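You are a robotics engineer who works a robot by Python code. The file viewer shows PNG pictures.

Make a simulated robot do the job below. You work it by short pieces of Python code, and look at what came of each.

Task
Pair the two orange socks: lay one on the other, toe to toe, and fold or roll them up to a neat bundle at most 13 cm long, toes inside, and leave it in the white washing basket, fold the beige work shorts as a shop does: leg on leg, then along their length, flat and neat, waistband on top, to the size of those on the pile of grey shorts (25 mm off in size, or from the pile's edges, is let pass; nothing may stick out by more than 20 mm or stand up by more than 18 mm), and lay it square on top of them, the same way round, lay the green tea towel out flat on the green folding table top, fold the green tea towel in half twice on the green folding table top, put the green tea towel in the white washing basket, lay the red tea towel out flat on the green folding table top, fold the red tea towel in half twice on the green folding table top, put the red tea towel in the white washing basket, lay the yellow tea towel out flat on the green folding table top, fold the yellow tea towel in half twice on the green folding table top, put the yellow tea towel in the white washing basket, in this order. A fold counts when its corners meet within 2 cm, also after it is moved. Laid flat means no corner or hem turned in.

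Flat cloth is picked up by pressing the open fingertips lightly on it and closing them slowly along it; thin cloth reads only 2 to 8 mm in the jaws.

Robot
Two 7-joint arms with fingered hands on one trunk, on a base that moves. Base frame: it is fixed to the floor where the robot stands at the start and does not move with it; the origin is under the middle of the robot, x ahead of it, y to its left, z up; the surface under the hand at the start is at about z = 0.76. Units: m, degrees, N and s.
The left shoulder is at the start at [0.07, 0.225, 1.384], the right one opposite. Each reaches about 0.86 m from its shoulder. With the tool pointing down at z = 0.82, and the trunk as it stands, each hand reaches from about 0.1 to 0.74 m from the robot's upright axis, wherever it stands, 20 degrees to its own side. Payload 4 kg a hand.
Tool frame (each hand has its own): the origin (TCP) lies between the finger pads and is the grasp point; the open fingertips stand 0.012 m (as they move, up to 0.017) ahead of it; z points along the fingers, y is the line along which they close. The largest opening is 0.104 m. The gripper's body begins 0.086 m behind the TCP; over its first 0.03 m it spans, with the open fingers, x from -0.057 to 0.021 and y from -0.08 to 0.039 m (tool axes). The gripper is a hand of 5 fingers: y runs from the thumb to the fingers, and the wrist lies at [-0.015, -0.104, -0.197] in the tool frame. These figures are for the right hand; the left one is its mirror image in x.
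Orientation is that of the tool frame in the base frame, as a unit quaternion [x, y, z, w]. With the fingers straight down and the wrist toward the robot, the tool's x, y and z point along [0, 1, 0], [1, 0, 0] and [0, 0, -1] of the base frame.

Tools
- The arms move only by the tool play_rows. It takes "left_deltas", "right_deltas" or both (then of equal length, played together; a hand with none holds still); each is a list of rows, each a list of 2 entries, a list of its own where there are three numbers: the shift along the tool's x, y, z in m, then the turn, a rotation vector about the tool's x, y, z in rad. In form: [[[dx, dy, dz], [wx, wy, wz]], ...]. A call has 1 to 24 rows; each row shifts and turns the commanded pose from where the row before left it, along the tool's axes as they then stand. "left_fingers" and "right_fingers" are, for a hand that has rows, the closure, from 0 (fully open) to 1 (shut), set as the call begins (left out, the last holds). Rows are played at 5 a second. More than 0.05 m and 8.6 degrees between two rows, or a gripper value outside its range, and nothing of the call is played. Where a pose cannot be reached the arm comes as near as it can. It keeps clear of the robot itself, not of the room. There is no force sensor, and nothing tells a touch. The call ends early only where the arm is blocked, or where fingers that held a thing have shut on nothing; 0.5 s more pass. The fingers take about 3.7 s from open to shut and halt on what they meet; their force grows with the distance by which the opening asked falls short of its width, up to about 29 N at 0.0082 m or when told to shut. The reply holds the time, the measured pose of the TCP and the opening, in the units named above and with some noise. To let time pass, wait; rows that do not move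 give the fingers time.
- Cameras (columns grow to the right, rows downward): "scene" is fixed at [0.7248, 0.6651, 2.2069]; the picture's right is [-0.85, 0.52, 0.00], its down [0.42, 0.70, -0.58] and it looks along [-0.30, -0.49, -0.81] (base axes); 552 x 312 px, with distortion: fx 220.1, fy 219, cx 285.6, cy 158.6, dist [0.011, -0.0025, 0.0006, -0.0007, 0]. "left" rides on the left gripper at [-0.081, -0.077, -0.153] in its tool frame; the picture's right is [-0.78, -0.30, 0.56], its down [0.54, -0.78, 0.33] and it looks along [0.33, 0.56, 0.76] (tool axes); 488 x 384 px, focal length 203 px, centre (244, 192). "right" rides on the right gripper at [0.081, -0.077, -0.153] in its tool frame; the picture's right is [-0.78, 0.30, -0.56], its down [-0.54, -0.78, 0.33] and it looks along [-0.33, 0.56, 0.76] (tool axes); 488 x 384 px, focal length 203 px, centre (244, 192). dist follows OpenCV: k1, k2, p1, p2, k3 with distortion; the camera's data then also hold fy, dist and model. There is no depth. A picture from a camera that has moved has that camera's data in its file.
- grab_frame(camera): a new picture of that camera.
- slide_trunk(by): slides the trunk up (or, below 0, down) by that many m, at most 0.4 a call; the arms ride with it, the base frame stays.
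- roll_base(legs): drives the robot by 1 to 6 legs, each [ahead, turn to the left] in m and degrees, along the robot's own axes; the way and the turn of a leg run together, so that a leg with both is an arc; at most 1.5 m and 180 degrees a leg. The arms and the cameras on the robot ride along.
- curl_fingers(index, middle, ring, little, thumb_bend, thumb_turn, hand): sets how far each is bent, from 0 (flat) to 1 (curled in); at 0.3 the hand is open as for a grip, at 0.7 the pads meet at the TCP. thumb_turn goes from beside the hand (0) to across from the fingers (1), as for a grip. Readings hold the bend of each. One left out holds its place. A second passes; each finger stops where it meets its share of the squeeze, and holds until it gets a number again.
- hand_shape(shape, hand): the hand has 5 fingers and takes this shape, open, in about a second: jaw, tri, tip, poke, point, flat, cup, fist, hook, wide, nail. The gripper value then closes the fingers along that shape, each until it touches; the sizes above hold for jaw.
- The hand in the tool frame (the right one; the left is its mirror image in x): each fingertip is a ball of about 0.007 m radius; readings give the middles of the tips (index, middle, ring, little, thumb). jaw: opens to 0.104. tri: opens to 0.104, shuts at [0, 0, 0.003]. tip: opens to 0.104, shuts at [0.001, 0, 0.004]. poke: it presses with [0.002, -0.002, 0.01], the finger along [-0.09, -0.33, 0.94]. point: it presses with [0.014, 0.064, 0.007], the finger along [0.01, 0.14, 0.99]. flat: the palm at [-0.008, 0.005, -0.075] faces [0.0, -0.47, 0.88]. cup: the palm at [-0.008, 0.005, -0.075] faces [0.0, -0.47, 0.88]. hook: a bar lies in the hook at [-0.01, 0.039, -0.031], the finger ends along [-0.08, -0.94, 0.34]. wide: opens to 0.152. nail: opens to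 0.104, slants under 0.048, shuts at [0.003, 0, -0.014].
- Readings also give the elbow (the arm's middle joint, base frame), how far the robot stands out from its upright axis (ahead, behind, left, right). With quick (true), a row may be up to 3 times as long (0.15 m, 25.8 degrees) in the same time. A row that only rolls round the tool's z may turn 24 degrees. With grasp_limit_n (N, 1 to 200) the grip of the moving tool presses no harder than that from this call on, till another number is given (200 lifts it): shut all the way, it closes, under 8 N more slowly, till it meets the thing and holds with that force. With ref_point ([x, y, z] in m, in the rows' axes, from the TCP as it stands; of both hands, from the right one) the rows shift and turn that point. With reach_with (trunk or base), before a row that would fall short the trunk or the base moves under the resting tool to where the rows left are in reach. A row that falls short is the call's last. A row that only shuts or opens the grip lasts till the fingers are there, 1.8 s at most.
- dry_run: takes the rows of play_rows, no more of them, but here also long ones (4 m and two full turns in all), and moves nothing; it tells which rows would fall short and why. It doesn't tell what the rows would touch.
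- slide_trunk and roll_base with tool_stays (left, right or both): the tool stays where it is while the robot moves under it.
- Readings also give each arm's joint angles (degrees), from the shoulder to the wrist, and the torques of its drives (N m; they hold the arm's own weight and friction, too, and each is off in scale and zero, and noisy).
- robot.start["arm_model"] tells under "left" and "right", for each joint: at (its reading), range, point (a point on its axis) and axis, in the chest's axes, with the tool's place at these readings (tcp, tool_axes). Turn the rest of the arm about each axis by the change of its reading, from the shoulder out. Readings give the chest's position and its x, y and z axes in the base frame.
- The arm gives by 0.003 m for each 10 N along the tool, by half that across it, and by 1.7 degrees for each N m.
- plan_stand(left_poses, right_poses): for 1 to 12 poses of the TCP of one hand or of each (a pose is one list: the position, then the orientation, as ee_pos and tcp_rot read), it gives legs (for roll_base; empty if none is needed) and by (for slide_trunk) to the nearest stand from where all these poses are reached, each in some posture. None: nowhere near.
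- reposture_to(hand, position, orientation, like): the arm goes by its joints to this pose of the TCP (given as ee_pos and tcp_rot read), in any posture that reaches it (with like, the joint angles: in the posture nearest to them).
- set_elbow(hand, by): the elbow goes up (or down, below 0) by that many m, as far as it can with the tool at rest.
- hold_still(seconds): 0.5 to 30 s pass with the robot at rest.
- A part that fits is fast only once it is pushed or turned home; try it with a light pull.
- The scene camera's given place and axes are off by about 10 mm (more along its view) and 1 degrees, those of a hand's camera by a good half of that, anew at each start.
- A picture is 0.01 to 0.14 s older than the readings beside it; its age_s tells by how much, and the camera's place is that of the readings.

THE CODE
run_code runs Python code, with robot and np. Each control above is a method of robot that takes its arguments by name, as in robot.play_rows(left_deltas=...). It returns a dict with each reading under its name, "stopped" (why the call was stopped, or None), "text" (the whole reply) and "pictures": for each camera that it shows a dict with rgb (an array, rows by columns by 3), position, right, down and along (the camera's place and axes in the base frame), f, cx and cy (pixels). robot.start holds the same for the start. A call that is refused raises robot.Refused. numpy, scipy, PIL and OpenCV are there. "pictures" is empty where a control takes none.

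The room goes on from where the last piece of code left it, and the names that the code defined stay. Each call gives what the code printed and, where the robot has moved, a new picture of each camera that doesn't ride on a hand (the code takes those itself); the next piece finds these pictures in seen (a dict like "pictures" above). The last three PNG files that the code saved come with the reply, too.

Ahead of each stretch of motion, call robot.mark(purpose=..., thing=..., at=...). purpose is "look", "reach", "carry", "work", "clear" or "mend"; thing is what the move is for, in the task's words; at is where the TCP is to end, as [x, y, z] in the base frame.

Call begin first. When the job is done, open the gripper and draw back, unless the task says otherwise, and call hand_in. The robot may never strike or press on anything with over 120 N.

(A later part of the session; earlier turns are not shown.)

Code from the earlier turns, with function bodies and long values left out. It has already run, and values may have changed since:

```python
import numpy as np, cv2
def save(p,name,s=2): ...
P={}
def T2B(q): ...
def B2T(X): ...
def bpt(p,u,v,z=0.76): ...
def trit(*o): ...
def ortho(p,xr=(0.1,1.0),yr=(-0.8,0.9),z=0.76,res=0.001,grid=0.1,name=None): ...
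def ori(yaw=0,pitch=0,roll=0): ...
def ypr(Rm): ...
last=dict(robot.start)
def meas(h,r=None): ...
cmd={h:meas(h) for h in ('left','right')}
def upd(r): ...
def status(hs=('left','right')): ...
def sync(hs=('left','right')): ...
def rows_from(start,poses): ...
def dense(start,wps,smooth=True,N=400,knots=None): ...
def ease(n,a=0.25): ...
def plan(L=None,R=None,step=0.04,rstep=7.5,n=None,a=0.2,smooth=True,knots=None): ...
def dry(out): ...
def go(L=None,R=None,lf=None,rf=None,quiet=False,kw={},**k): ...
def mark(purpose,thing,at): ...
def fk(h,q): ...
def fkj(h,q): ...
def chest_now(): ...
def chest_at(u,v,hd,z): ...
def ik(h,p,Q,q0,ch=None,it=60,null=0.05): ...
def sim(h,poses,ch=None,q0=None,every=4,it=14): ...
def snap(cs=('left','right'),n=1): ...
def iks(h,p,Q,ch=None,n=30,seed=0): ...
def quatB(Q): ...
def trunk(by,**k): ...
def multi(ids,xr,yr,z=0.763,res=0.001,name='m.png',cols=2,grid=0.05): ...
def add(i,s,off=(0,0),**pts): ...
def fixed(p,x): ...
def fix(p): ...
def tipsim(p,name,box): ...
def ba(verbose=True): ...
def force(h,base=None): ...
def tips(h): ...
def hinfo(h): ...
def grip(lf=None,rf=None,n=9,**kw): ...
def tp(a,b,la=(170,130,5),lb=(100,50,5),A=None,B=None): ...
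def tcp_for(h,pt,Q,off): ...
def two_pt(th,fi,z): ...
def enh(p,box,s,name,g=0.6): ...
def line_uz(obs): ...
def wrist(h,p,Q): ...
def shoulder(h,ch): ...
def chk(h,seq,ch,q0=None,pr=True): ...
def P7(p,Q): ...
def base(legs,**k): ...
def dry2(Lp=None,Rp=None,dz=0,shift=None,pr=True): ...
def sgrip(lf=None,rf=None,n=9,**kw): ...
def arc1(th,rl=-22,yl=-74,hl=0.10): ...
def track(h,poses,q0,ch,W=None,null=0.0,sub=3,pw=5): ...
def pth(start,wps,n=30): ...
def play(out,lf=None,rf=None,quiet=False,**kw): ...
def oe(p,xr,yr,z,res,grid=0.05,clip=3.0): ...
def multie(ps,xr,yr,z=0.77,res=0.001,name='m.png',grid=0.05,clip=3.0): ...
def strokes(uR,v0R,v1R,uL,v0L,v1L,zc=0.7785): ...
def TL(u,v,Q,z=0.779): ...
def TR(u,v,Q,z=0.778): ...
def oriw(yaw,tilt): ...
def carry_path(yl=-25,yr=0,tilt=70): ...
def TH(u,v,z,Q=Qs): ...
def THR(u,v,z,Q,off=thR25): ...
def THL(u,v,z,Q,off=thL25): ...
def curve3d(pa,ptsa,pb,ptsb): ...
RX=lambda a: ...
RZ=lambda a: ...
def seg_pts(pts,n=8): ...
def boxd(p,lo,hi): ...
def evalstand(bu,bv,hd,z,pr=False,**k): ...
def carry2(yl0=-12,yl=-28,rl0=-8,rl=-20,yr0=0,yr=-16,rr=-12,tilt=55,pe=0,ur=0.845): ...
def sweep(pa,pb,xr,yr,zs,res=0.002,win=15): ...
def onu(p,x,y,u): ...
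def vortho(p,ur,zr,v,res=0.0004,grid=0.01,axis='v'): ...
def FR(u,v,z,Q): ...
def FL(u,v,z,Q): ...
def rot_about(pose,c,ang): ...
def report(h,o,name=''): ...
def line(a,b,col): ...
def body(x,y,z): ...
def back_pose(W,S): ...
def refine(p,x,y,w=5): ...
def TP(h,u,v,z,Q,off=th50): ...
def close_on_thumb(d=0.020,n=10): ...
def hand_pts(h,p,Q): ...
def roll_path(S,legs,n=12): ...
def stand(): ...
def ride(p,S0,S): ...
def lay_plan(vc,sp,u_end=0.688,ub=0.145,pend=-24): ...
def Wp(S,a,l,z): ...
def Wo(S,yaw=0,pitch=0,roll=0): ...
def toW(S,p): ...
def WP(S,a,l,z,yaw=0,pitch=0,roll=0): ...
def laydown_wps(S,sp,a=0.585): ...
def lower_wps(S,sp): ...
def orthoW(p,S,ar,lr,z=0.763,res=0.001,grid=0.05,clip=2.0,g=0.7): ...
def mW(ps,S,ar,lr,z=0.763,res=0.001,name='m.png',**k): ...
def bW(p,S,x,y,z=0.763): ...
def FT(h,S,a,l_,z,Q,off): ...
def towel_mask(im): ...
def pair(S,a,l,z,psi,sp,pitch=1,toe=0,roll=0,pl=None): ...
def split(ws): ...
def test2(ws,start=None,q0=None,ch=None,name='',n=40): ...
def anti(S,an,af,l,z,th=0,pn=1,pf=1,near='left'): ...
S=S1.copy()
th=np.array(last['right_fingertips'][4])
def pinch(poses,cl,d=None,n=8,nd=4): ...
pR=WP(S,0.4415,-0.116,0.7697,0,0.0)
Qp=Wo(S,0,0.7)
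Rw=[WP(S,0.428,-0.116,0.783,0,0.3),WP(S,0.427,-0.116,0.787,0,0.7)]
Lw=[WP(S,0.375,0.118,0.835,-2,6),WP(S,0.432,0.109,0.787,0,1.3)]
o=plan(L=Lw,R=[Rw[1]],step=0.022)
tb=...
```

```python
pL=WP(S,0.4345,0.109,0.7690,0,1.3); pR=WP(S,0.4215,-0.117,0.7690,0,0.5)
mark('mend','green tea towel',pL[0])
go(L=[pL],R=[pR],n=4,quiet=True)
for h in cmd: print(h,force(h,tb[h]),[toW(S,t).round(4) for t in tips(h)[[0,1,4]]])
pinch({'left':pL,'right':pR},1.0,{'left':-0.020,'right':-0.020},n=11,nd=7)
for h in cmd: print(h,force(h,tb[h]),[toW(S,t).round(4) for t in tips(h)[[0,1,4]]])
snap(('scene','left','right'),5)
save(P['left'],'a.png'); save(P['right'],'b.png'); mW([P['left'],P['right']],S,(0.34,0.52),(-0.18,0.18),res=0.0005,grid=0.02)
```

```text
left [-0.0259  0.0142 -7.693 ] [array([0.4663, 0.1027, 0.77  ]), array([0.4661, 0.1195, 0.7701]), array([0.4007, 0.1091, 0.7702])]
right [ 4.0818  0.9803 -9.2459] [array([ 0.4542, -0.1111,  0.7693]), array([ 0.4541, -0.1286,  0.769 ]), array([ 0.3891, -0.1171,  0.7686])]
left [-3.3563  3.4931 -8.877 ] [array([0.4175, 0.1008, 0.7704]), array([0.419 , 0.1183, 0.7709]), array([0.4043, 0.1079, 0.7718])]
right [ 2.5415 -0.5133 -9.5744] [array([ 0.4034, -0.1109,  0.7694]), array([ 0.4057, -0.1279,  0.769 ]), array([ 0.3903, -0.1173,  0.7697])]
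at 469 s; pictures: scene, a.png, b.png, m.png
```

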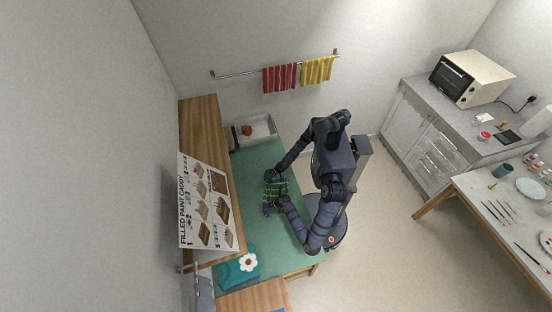

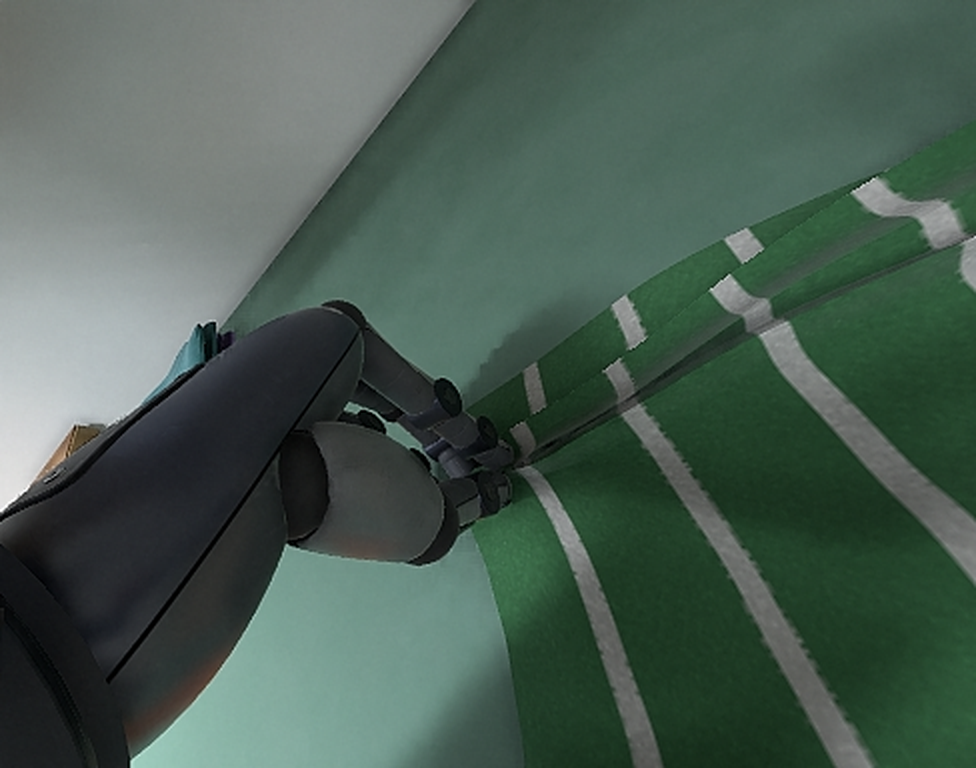

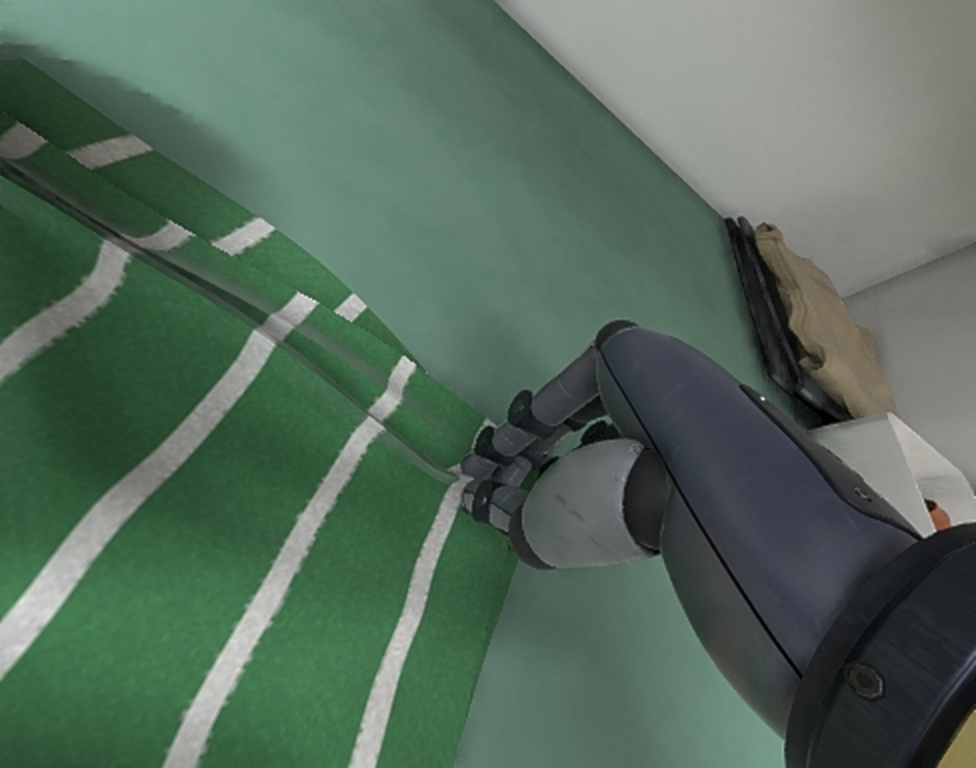

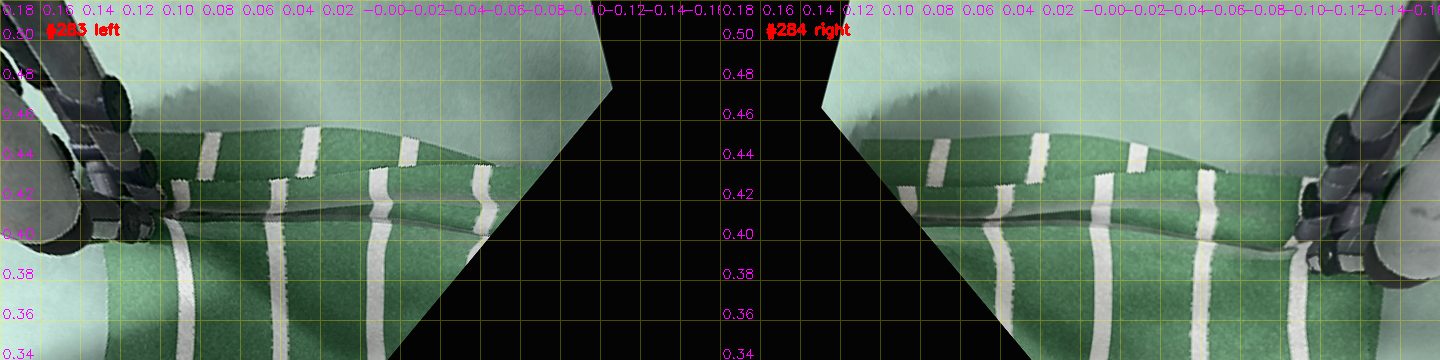

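```python
Lw=[WP(S,0.411,0.108,0.80,0,1.3),WP(S,0.385,0.100,0.845,0,0)]; Rw=[WP(S,0.398,-0.118,0.80,0,0.5),WP(S,0.368,-0.126,0.845,0,0)]
mark('mend','green tea towel',Lw[-1][0])
o=plan(L=Lw,R=Rw,step=0.018)
if dry2(o['left'],o['right']):
    play(o)
    snap(('scene','left','right'),5)
    save(P['left'],'a.png'); save(P['right'],'b.png'); mW([P['left'],P['right'],P['scene']],S,(0.22,0.52),(-0.2,0.2),res=0.0007)
```

```text
every row is in reach
left T [0.4649 0.2226 0.8454] ypr [-13.7   0.1  -0.1] err mm [-0.1 -0.5  0.4] gap 0.0 elbow [0.349 0.567 0.983] q [24.4, 36.4, -64.7, 130.7, 2.8, -92.5, 70.1]
right T [0.3941 0.0073 0.8458] ypr [-13.6   0.3   0.1] err mm [-0.9 -0.3  0.8] gap 0.0 elbow [ 0.078 -0.191  0.949] q [4.8, 33.3, -45.8, 135.1, -3.5, -89.9, 54.3]
 t 471.0 base [0.1201, 0.1902, -28.1] chest [0.0662 0.2171 1.2309] stopped None
at 471 s; pictures: scene, a.png, b.png, m.png
```

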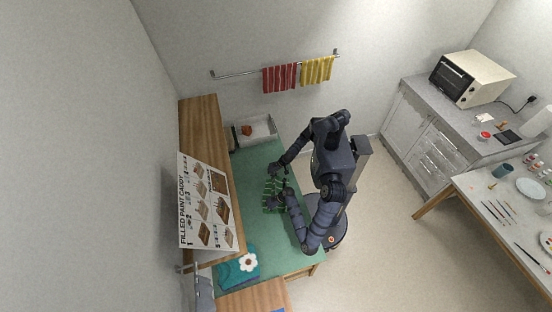

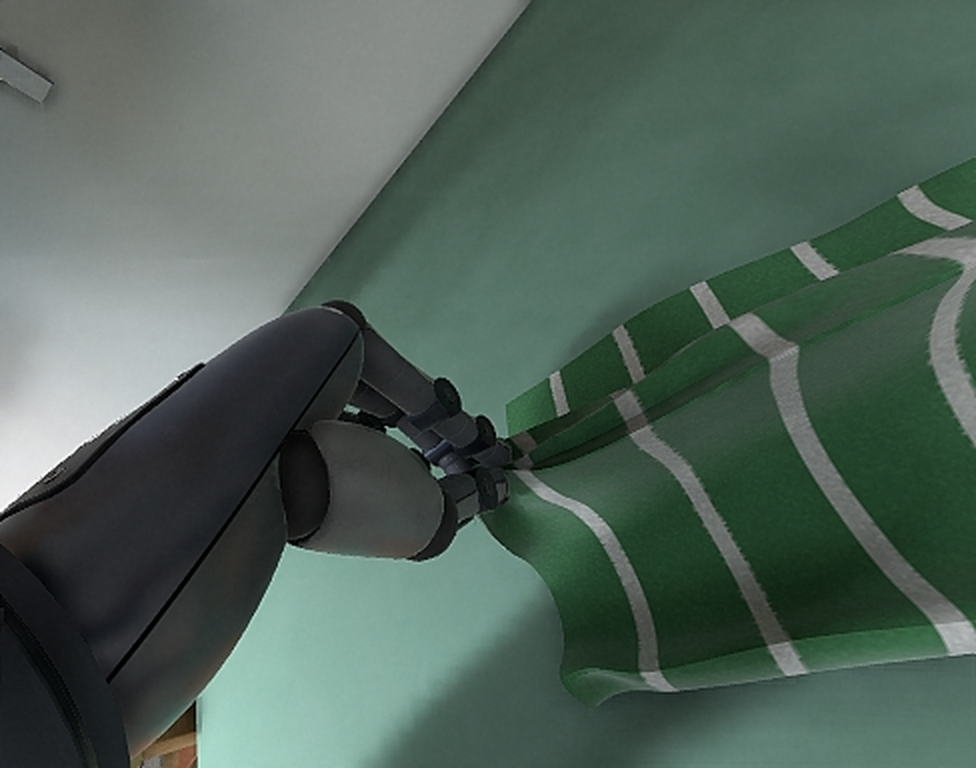

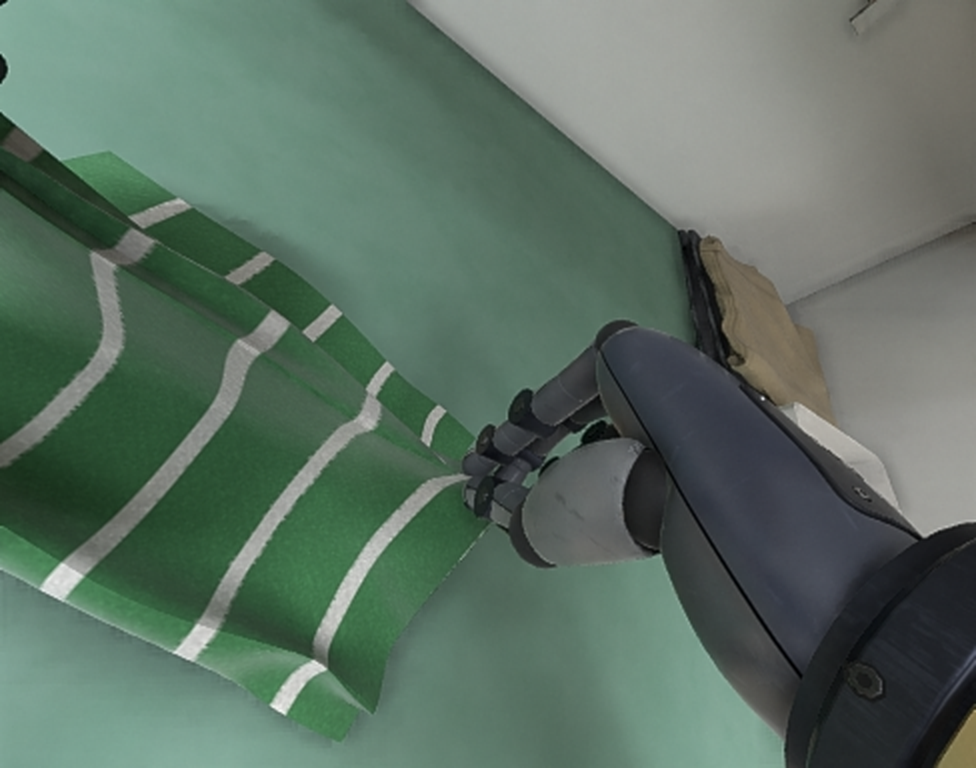

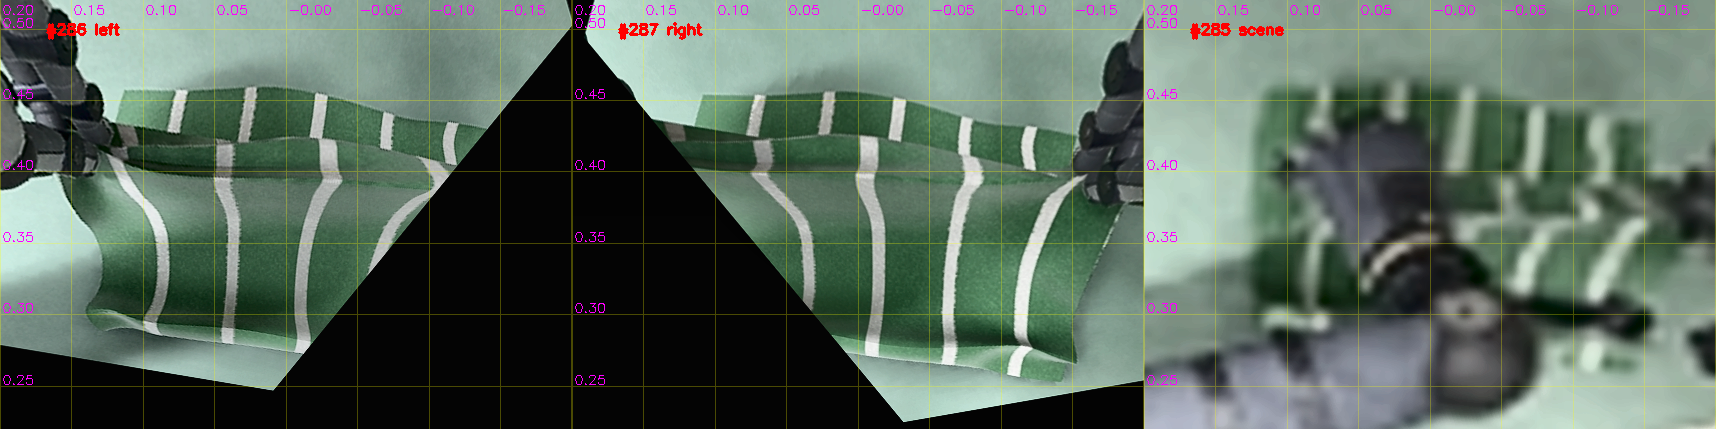

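```python
Lw=[WP(S,0.366,0.096,0.815,-4,-12),WP(S,0.372,0.094,0.790,-5,-10),WP(S,0.388,0.093,0.779,-5,-2)]
Rw=[WP(S,0.340,-0.128,0.815,-3,-12),WP(S,0.347,-0.130,0.790,-4,-10),WP(S,0.364,-0.131,0.779,-4,-2)]
mark('mend','green tea towel',Lw[-1][0])
o=plan(L=Lw,R=Rw,step=0.012,rstep=4)
if dry2(o['left'],o['right']):
    play(o)
    snap(('scene','left','right'),5)
    save(P['left'],'a.png'); save(P['right'],'b.png'); mW([P['left'],P['right'],P['scene']],S,(0.22,0.52),(-0.2,0.2),res=0.0007)
```

```text
every row is in reach
left T [0.4655 0.2152 0.7788] ypr [-18.8  -2.2   0.1] err mm [-0.8 -0.4 -0.2] gap 0.0 elbow [0.336 0.568 0.976] q [21.7, 36.1, -67.3, 120.4, 1.7, -79.6, 67.3]
right T [0.389  0.0033 0.78  ] ypr [-17.9  -1.7   0.2] err mm [-0.9 -0.4  1. ] gap 0.0 elbow [ 0.056 -0.182  0.945] q [0.2, 32.5, -46.8, 125.6, -8.2, -81.6, 59.5]
 t 475.0 base [0.1201, 0.1902, -28.1] chest [0.066  0.2172 1.2307] stopped None
at 475 s; pictures: scene, a.png, b.png, m.png
```

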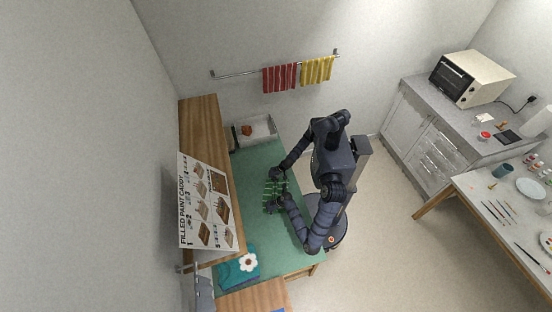

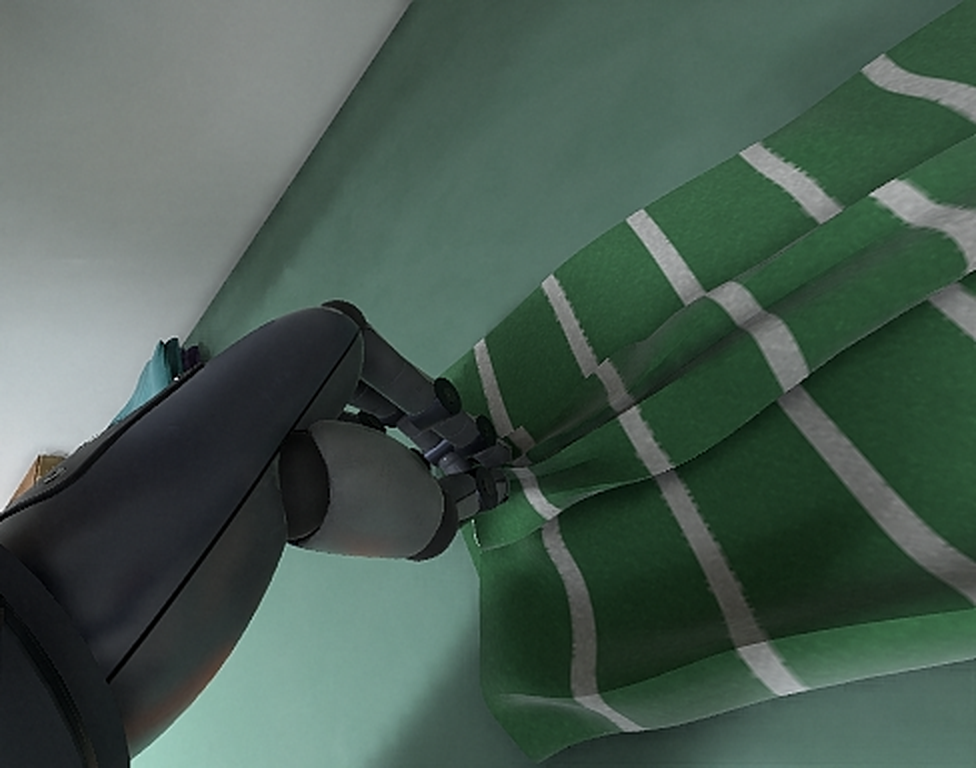

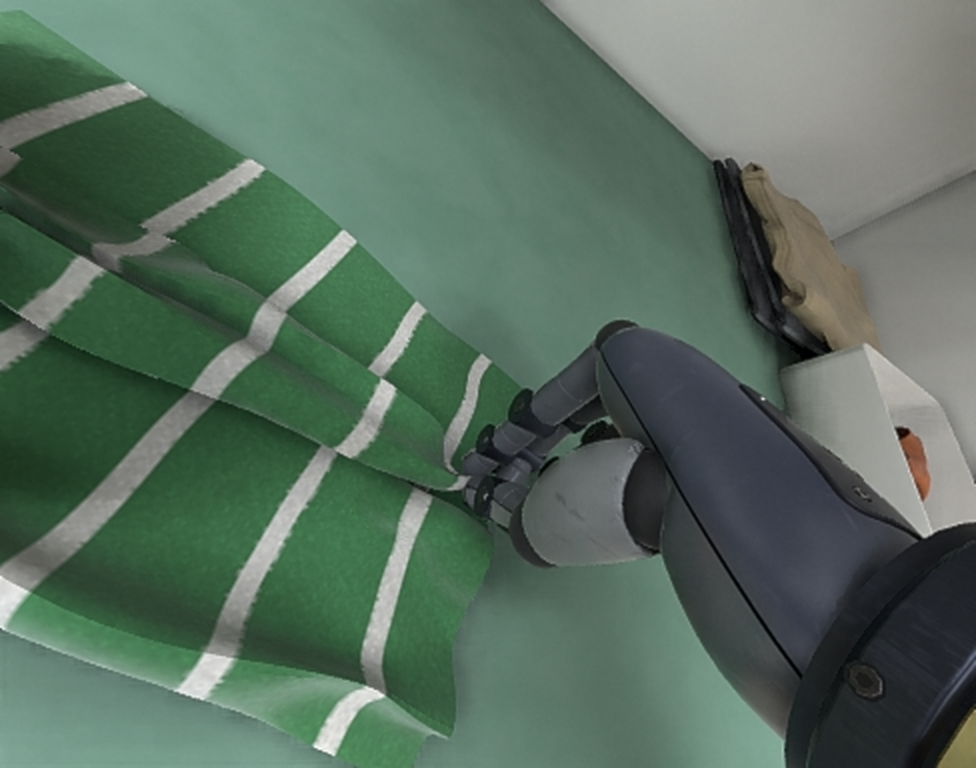

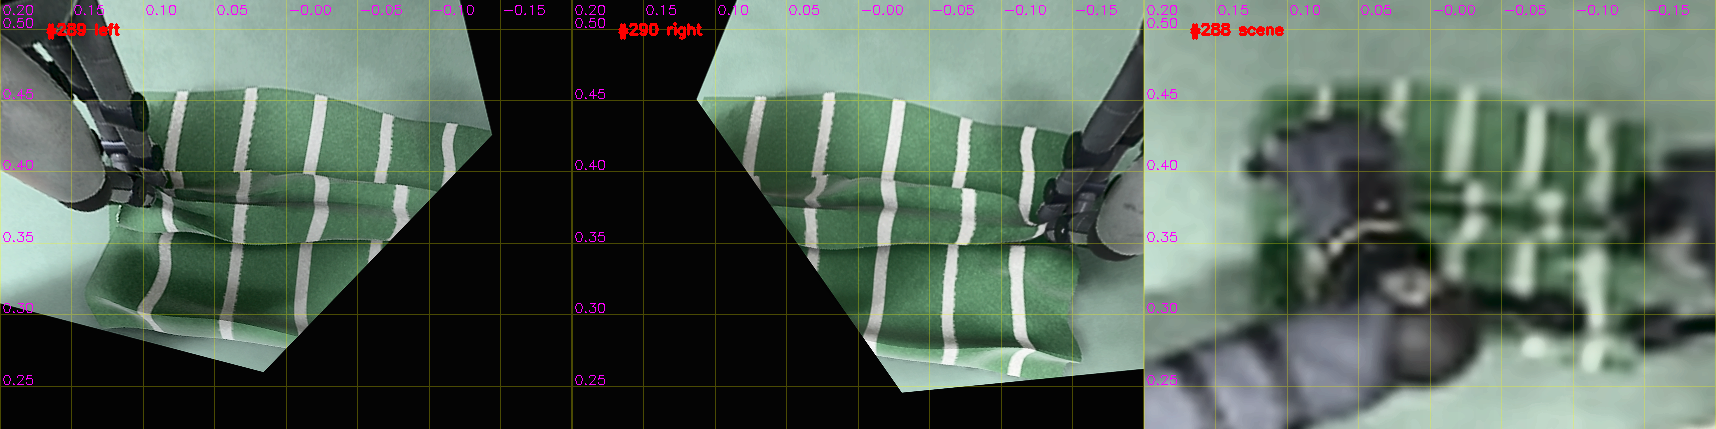

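```python
mark('mend','green tea towel',Wp(S,0.255,0.107,0.912))
base([[-0.17,0]],tool_stays='both'); S2=stand(); print(S2)
Lw=[WP(S,0.368,0.096,0.84,-5,-4),WP(S,0.315,0.102,0.895,-5,-4),WP(S,0.252,0.108,0.912,-5,-4)]
Rw=[WP(S,0.344,-0.128,0.84,-4,-4),WP(S,0.291,-0.122,0.895,-4,-4),WP(S,0.228,-0.116,0.912,-4,-4)]
o=plan(L=Lw,R=Rw,step=0.02,rstep=4)
if dry2(o['left'],o['right']):
    play(o)
    snap(('scene','left','right'),5)
    save(P['left'],'a.png'); save(P['right'],'b.png'); mW([P['left'],P['right'],P['scene']],S,(0.18,0.52),(-0.2,0.2),res=0.0007)
```

```text
left T [0.4648 0.2149 0.7788] ypr [-18.8  -1.8   0.1] err mm [-1.4 -0.8 -0.2] gap 0.0 elbow [0.241 0.539 0.997] q [38.0, 26.2, -62.1, 90.6, 17.2, -66.7, 53.8]
right T [0.3878 0.0029 0.7801] ypr [-18.1  -1.7   0.3] err mm [-2.2 -0.8  1.1] gap 0.0 elbow [ 0.013 -0.12   0.949] q [22.0, 22.7, -42.1, 97.7, 5.9, -74.3, 48.2]
 t 479.0 base [-0.0315, 0.2765, -28.1] chest [-0.1005  0.2577  1.2309] stopped None
base T [-0.0988  0.2602] -13.8
[ -0.1005   0.2577 -13.8001]
   every row is in reach
left T [0.3359 0.2624 0.9116] ypr [-18.8  -3.6   0. ] err mm [-1.8  0.  -0.4] gap 0.0 elbow [0.232 0.601 1.019] q [36.6, 37.4, -58.0, 131.1, 23.1, -96.5, 62.6]
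right T [0.2592 0.0506 0.9122] ypr [-18.   -3.6   0.1] err mm [-2.1  0.2  0.2] gap 0.0 elbow [-0.009 -0.13   0.948] q [18.7, 25.5, -42.5, 135.3, 6.7, -108.5, 53.5]
 t 482.2 base [-0.0314, 0.2764, -28.1] chest [-0.1001  0.2578  1.2312] stopped None
at 483 s; pictures: scene, a.png, b.png, m.png
```

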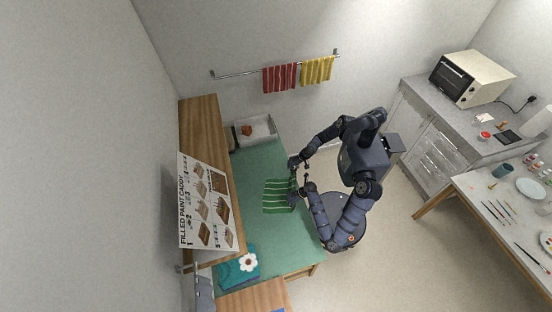

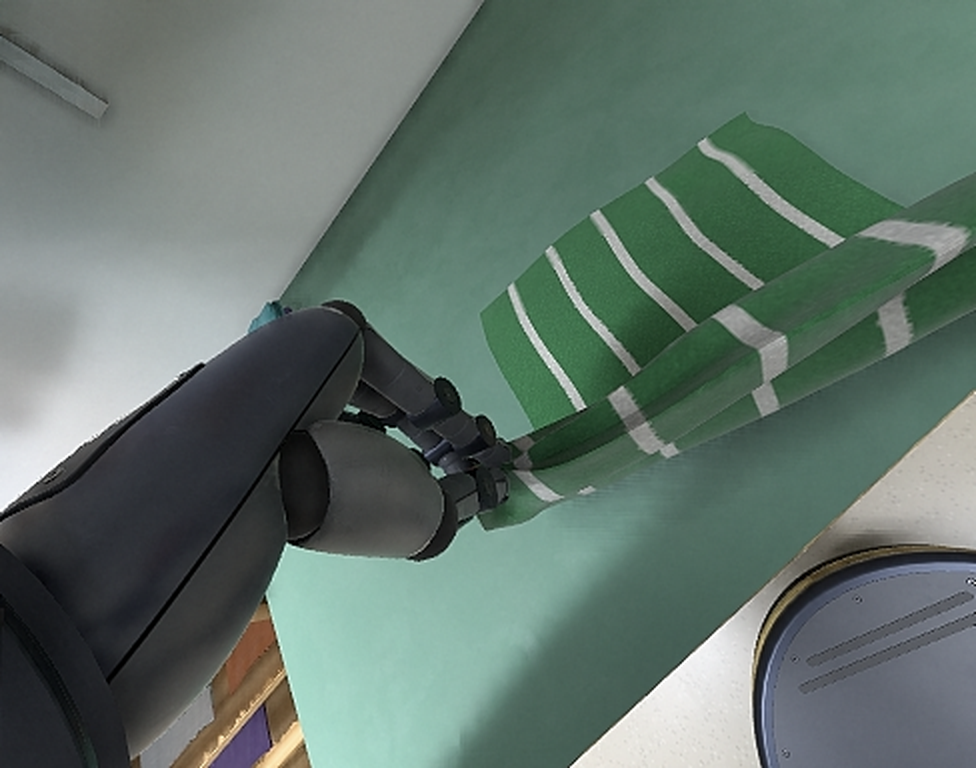

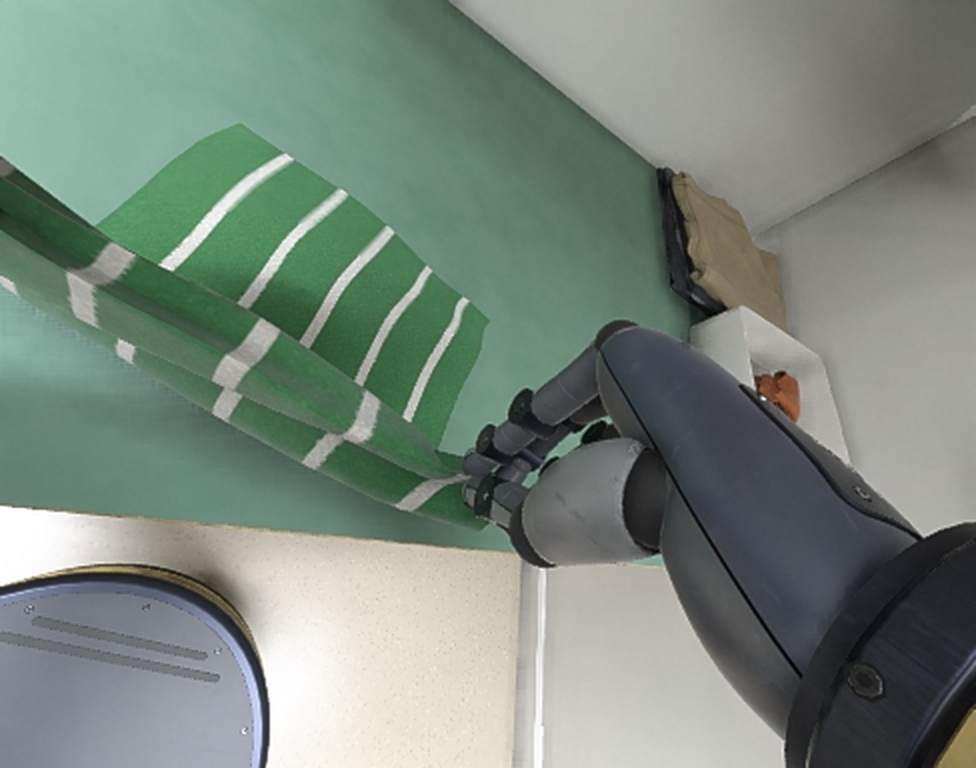

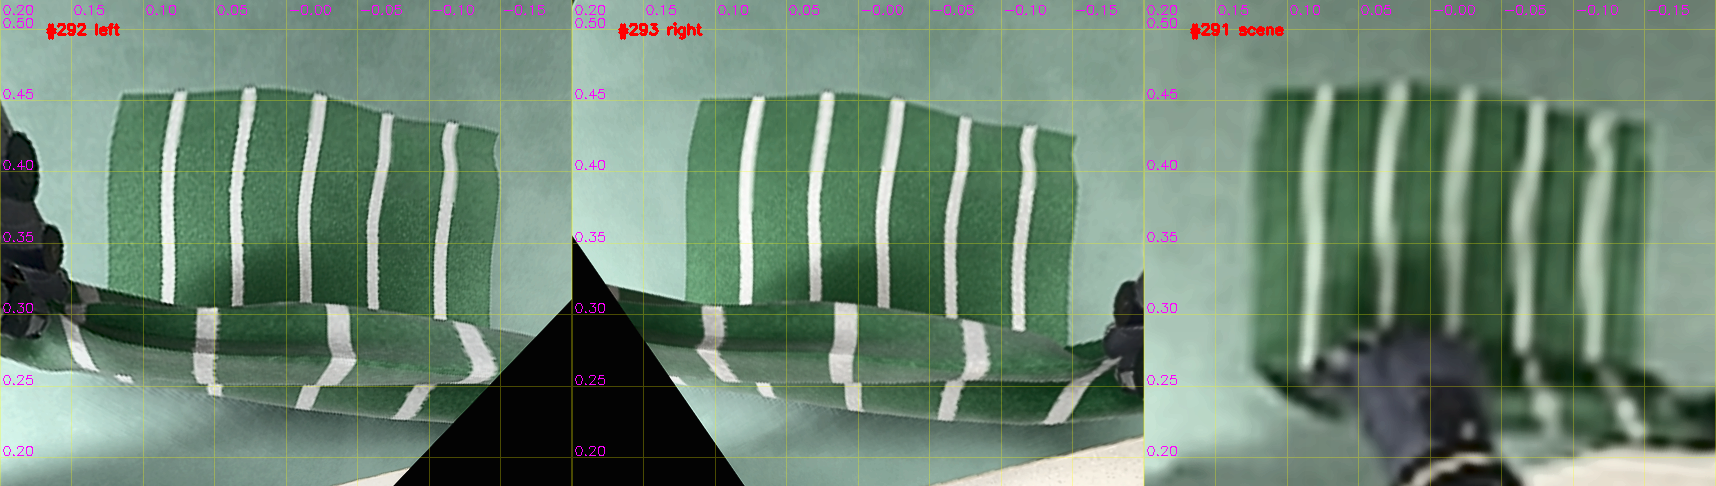

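```python
Lw=[WP(S,0.325,0.100,0.858,-5,-6),WP(S,0.392,0.093,0.781,-5,-4)]
Rw=[WP(S,0.301,-0.124,0.858,-4,-6),WP(S,0.368,-0.131,0.781,-4,-4)]
mark('work','green tea towel',Lw[-1][0])
o=plan(L=Lw,R=Rw,step=0.018,rstep=4)
if dry2(o['left'],o['right']):
    play(o); tb={h:np.array(last[h+'_joint torques']) for h in cmd}
    snap(('scene','left','right'),5)
    save(P['left'],'a.png'); save(P['right'],'b.png'); mW([P['left'],P['right'],P['scene']],S,(0.18,0.52),(-0.2,0.2),res=0.0007)
```

```text
every row is in reach
left T [0.4688 0.2145 0.7815] ypr [-19.   -3.9   0.2] err mm [-1.3 -0.1  0.5] gap 0.0 elbow [0.245 0.533 1.   ] q [39.0, 25.2, -61.0, 88.8, 20.0, -68.0, 51.2]
right T [0.392  0.0023 0.7833] ypr [-17.8  -3.9   0.1] err mm [-1.9 -0.4  2.3] gap 0.0 elbow [ 0.022 -0.118  0.953] q [23.7, 22.0, -41.6, 96.2, 8.5, -76.0, 46.5]
 t 485.9 base [-0.0314, 0.2765, -28.1] chest [-0.1003  0.2578  1.2314] stopped None
at 486 s; pictures: scene, a.png, b.png, m.png
```

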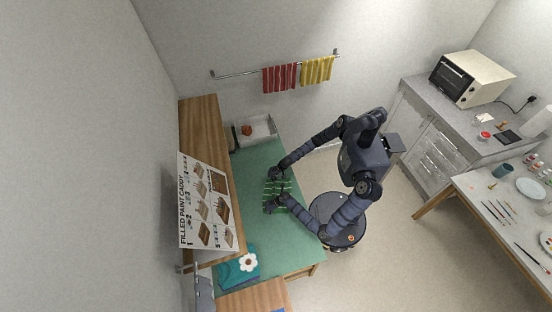

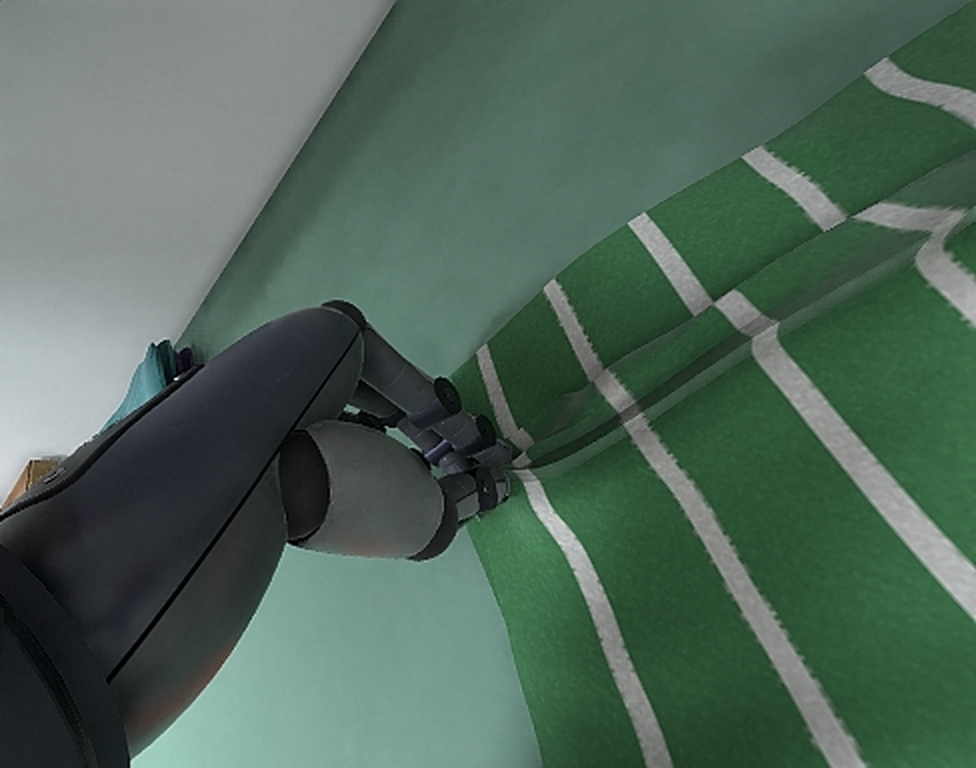

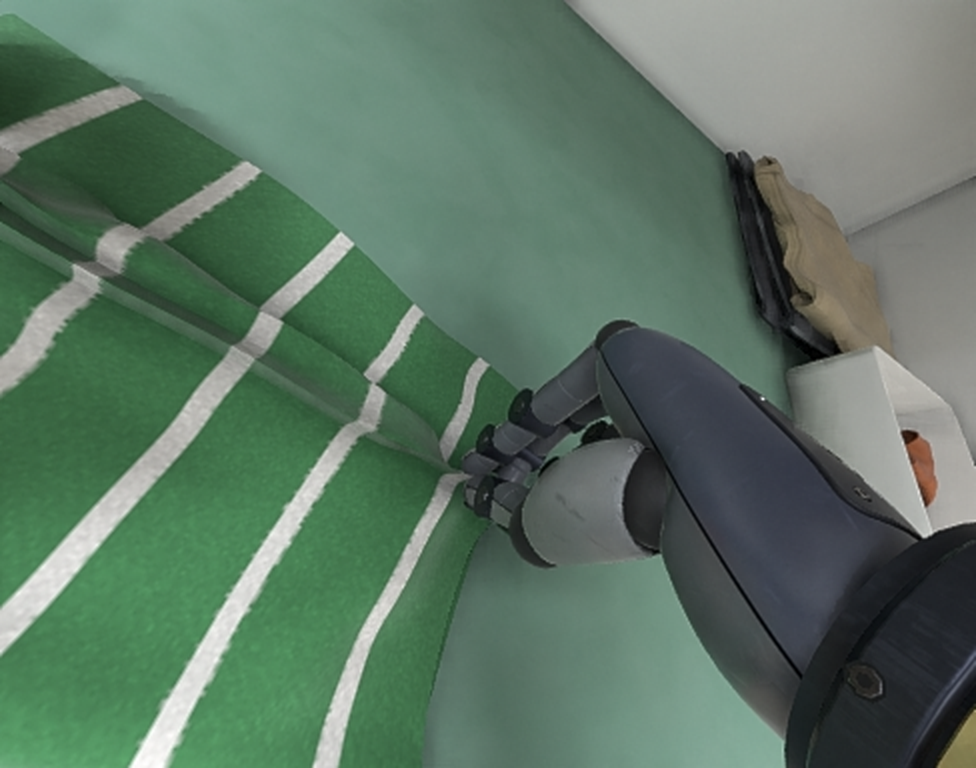

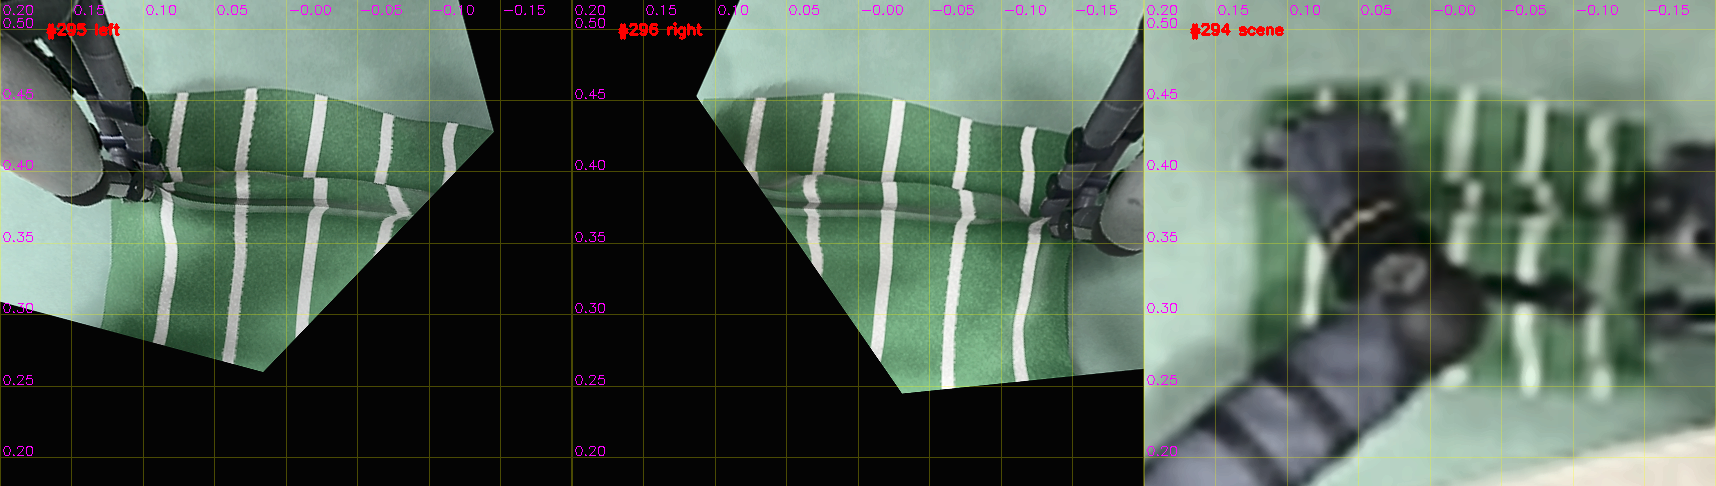

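```python
pL=WP(S,0.391,0.093,0.7712,-5,1.5); pR=WP(S,0.367,-0.131,0.7705,-4,1.0)
mark('clear','green tea towel',Wp(S,0.42,0.095,0.81))
go(L=[pL],R=[pR],n=3,quiet=True)
for h in cmd: print(h,force(h,tb[h]),[toW(S,t).round(4) for t in tips(h)[[0,1,4]]])
pinch({'left':pL,'right':pR},0.50,{'left':0.025,'right':0.025},n=9,nd=8)
for h in cmd: print(h,force(h,tb[h]),[toW(S,t).round(4) for t in tips(h)[[0,1,4]]])
go(L=[(cmd['left'][0]+[0,0,0.04],cmd['left'][1])],R=[(cmd['right'][0]+[0,0,0.04],cmd['right'][1])],n=4,quiet=True)
snap(('scene','left','right'),5)
save(P['left'],'a.png'); save(P['right'],'b.png'); mW([P['left'],P['right'],P['scene']],S,(0.18,0.52),(-0.2,0.2),res=0.0007)
```

```text
left [ 1.5187 -1.2917 -6.8493] [array([0.3918, 0.085 , 0.7709]), array([0.3925, 0.1024, 0.7707]), array([0.3823, 0.0917, 0.7723])]
right [-0.5196  0.3123 -5.5697] [array([ 0.3677, -0.126 ,  0.7713]), array([ 0.3658, -0.1436,  0.7728]), array([ 0.3567, -0.1308,  0.7722])]
left [ 0.9697 -1.6434 -4.5381] [array([0.4486, 0.0807, 0.7711]), array([0.4491, 0.0983, 0.7703]), array([0.381 , 0.0936, 0.7695])]
right [ 0.042  -0.1464 -0.0172] [array([ 0.4218, -0.1294,  0.77  ]), array([ 0.4217, -0.146 ,  0.7699]), array([ 0.3564, -0.1303,  0.7696])]
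at 491 s; pictures: scene, a.png, b.png, m.png
```

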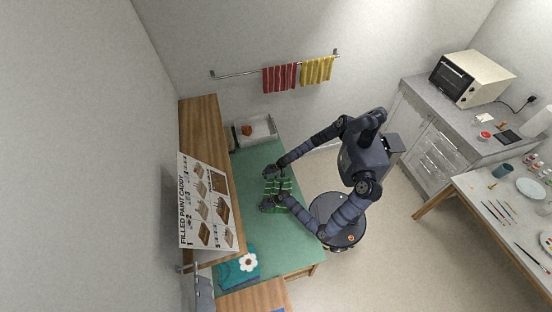

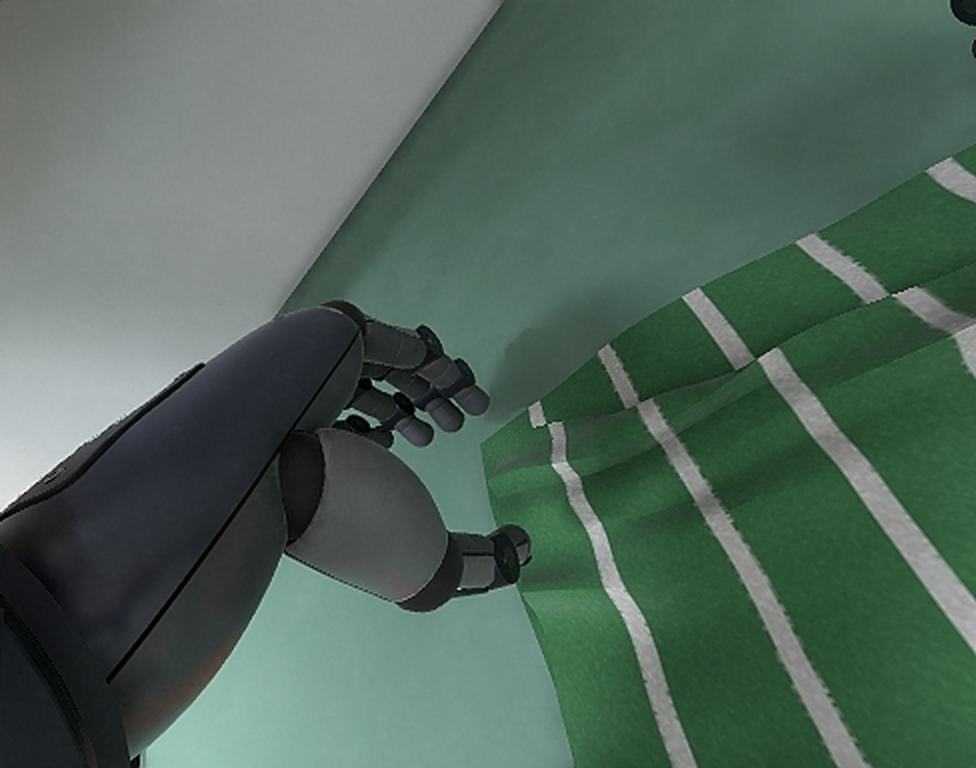

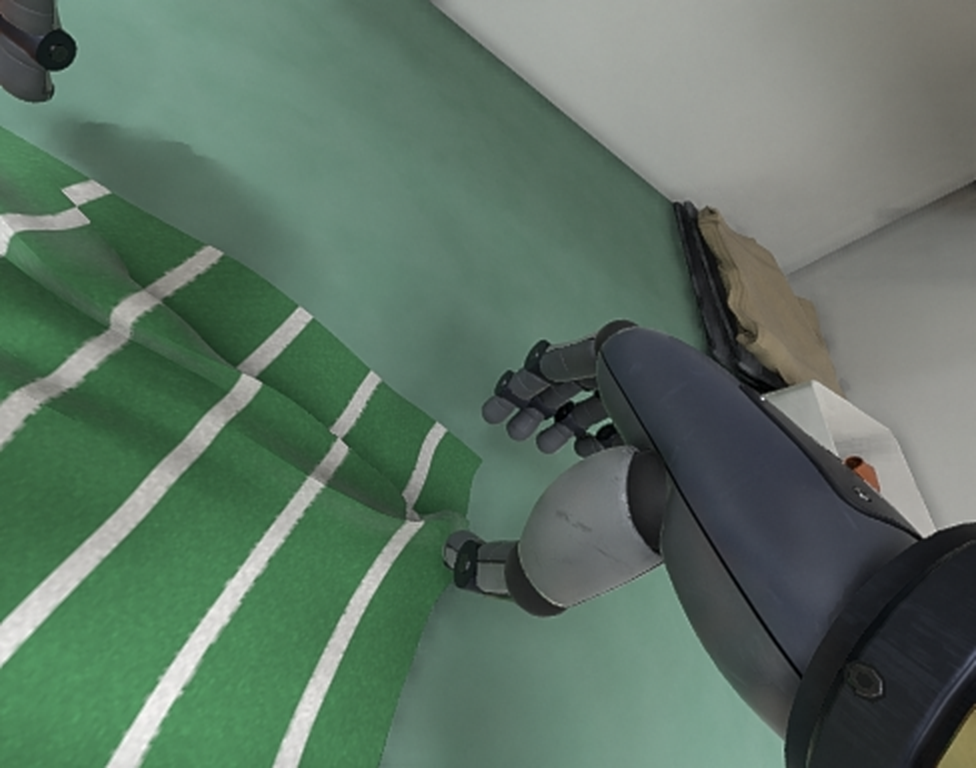

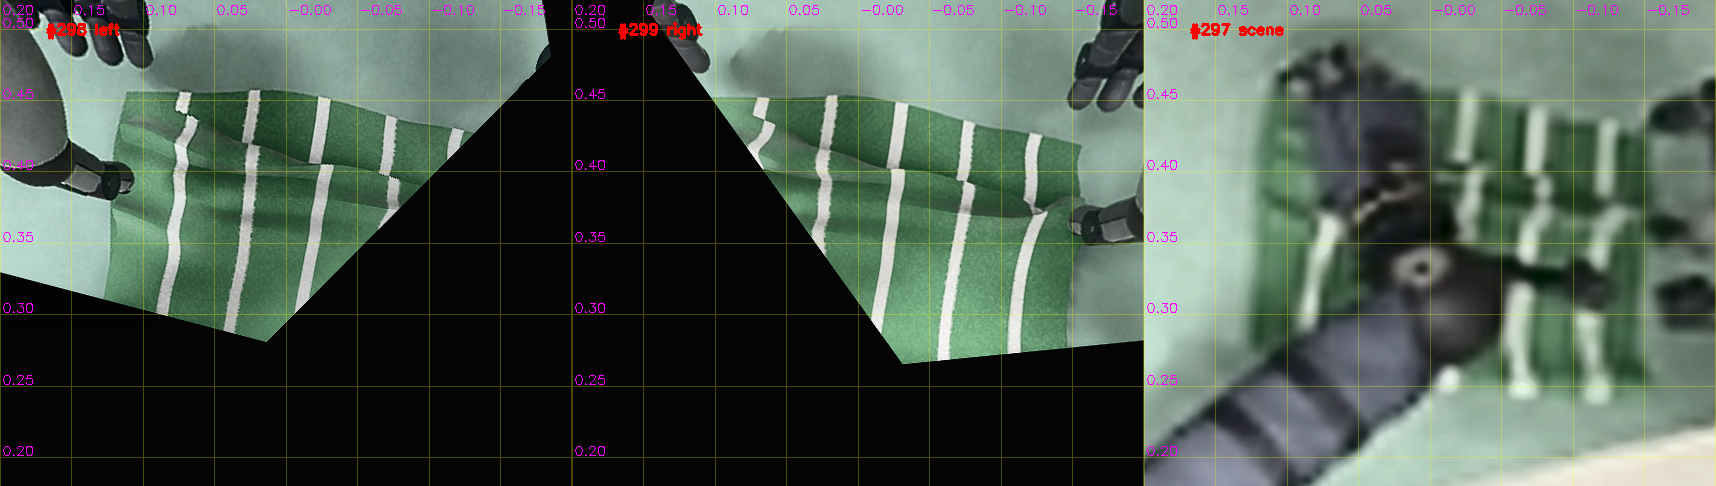

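```python
snap(('scene','left','right'),8)
enh(P['left'],(230,80,488,330),4,'a.png',0.7); enh(P['right'],(110,170,260,330),7,'b.png',0.7); mW([P['scene']],S,(0.2,0.5),(-0.2,0.16),res=0.0004,clip=0,g=0.9)
```

```text
at 491 s; pictures: a.png, b.png, m.png
```

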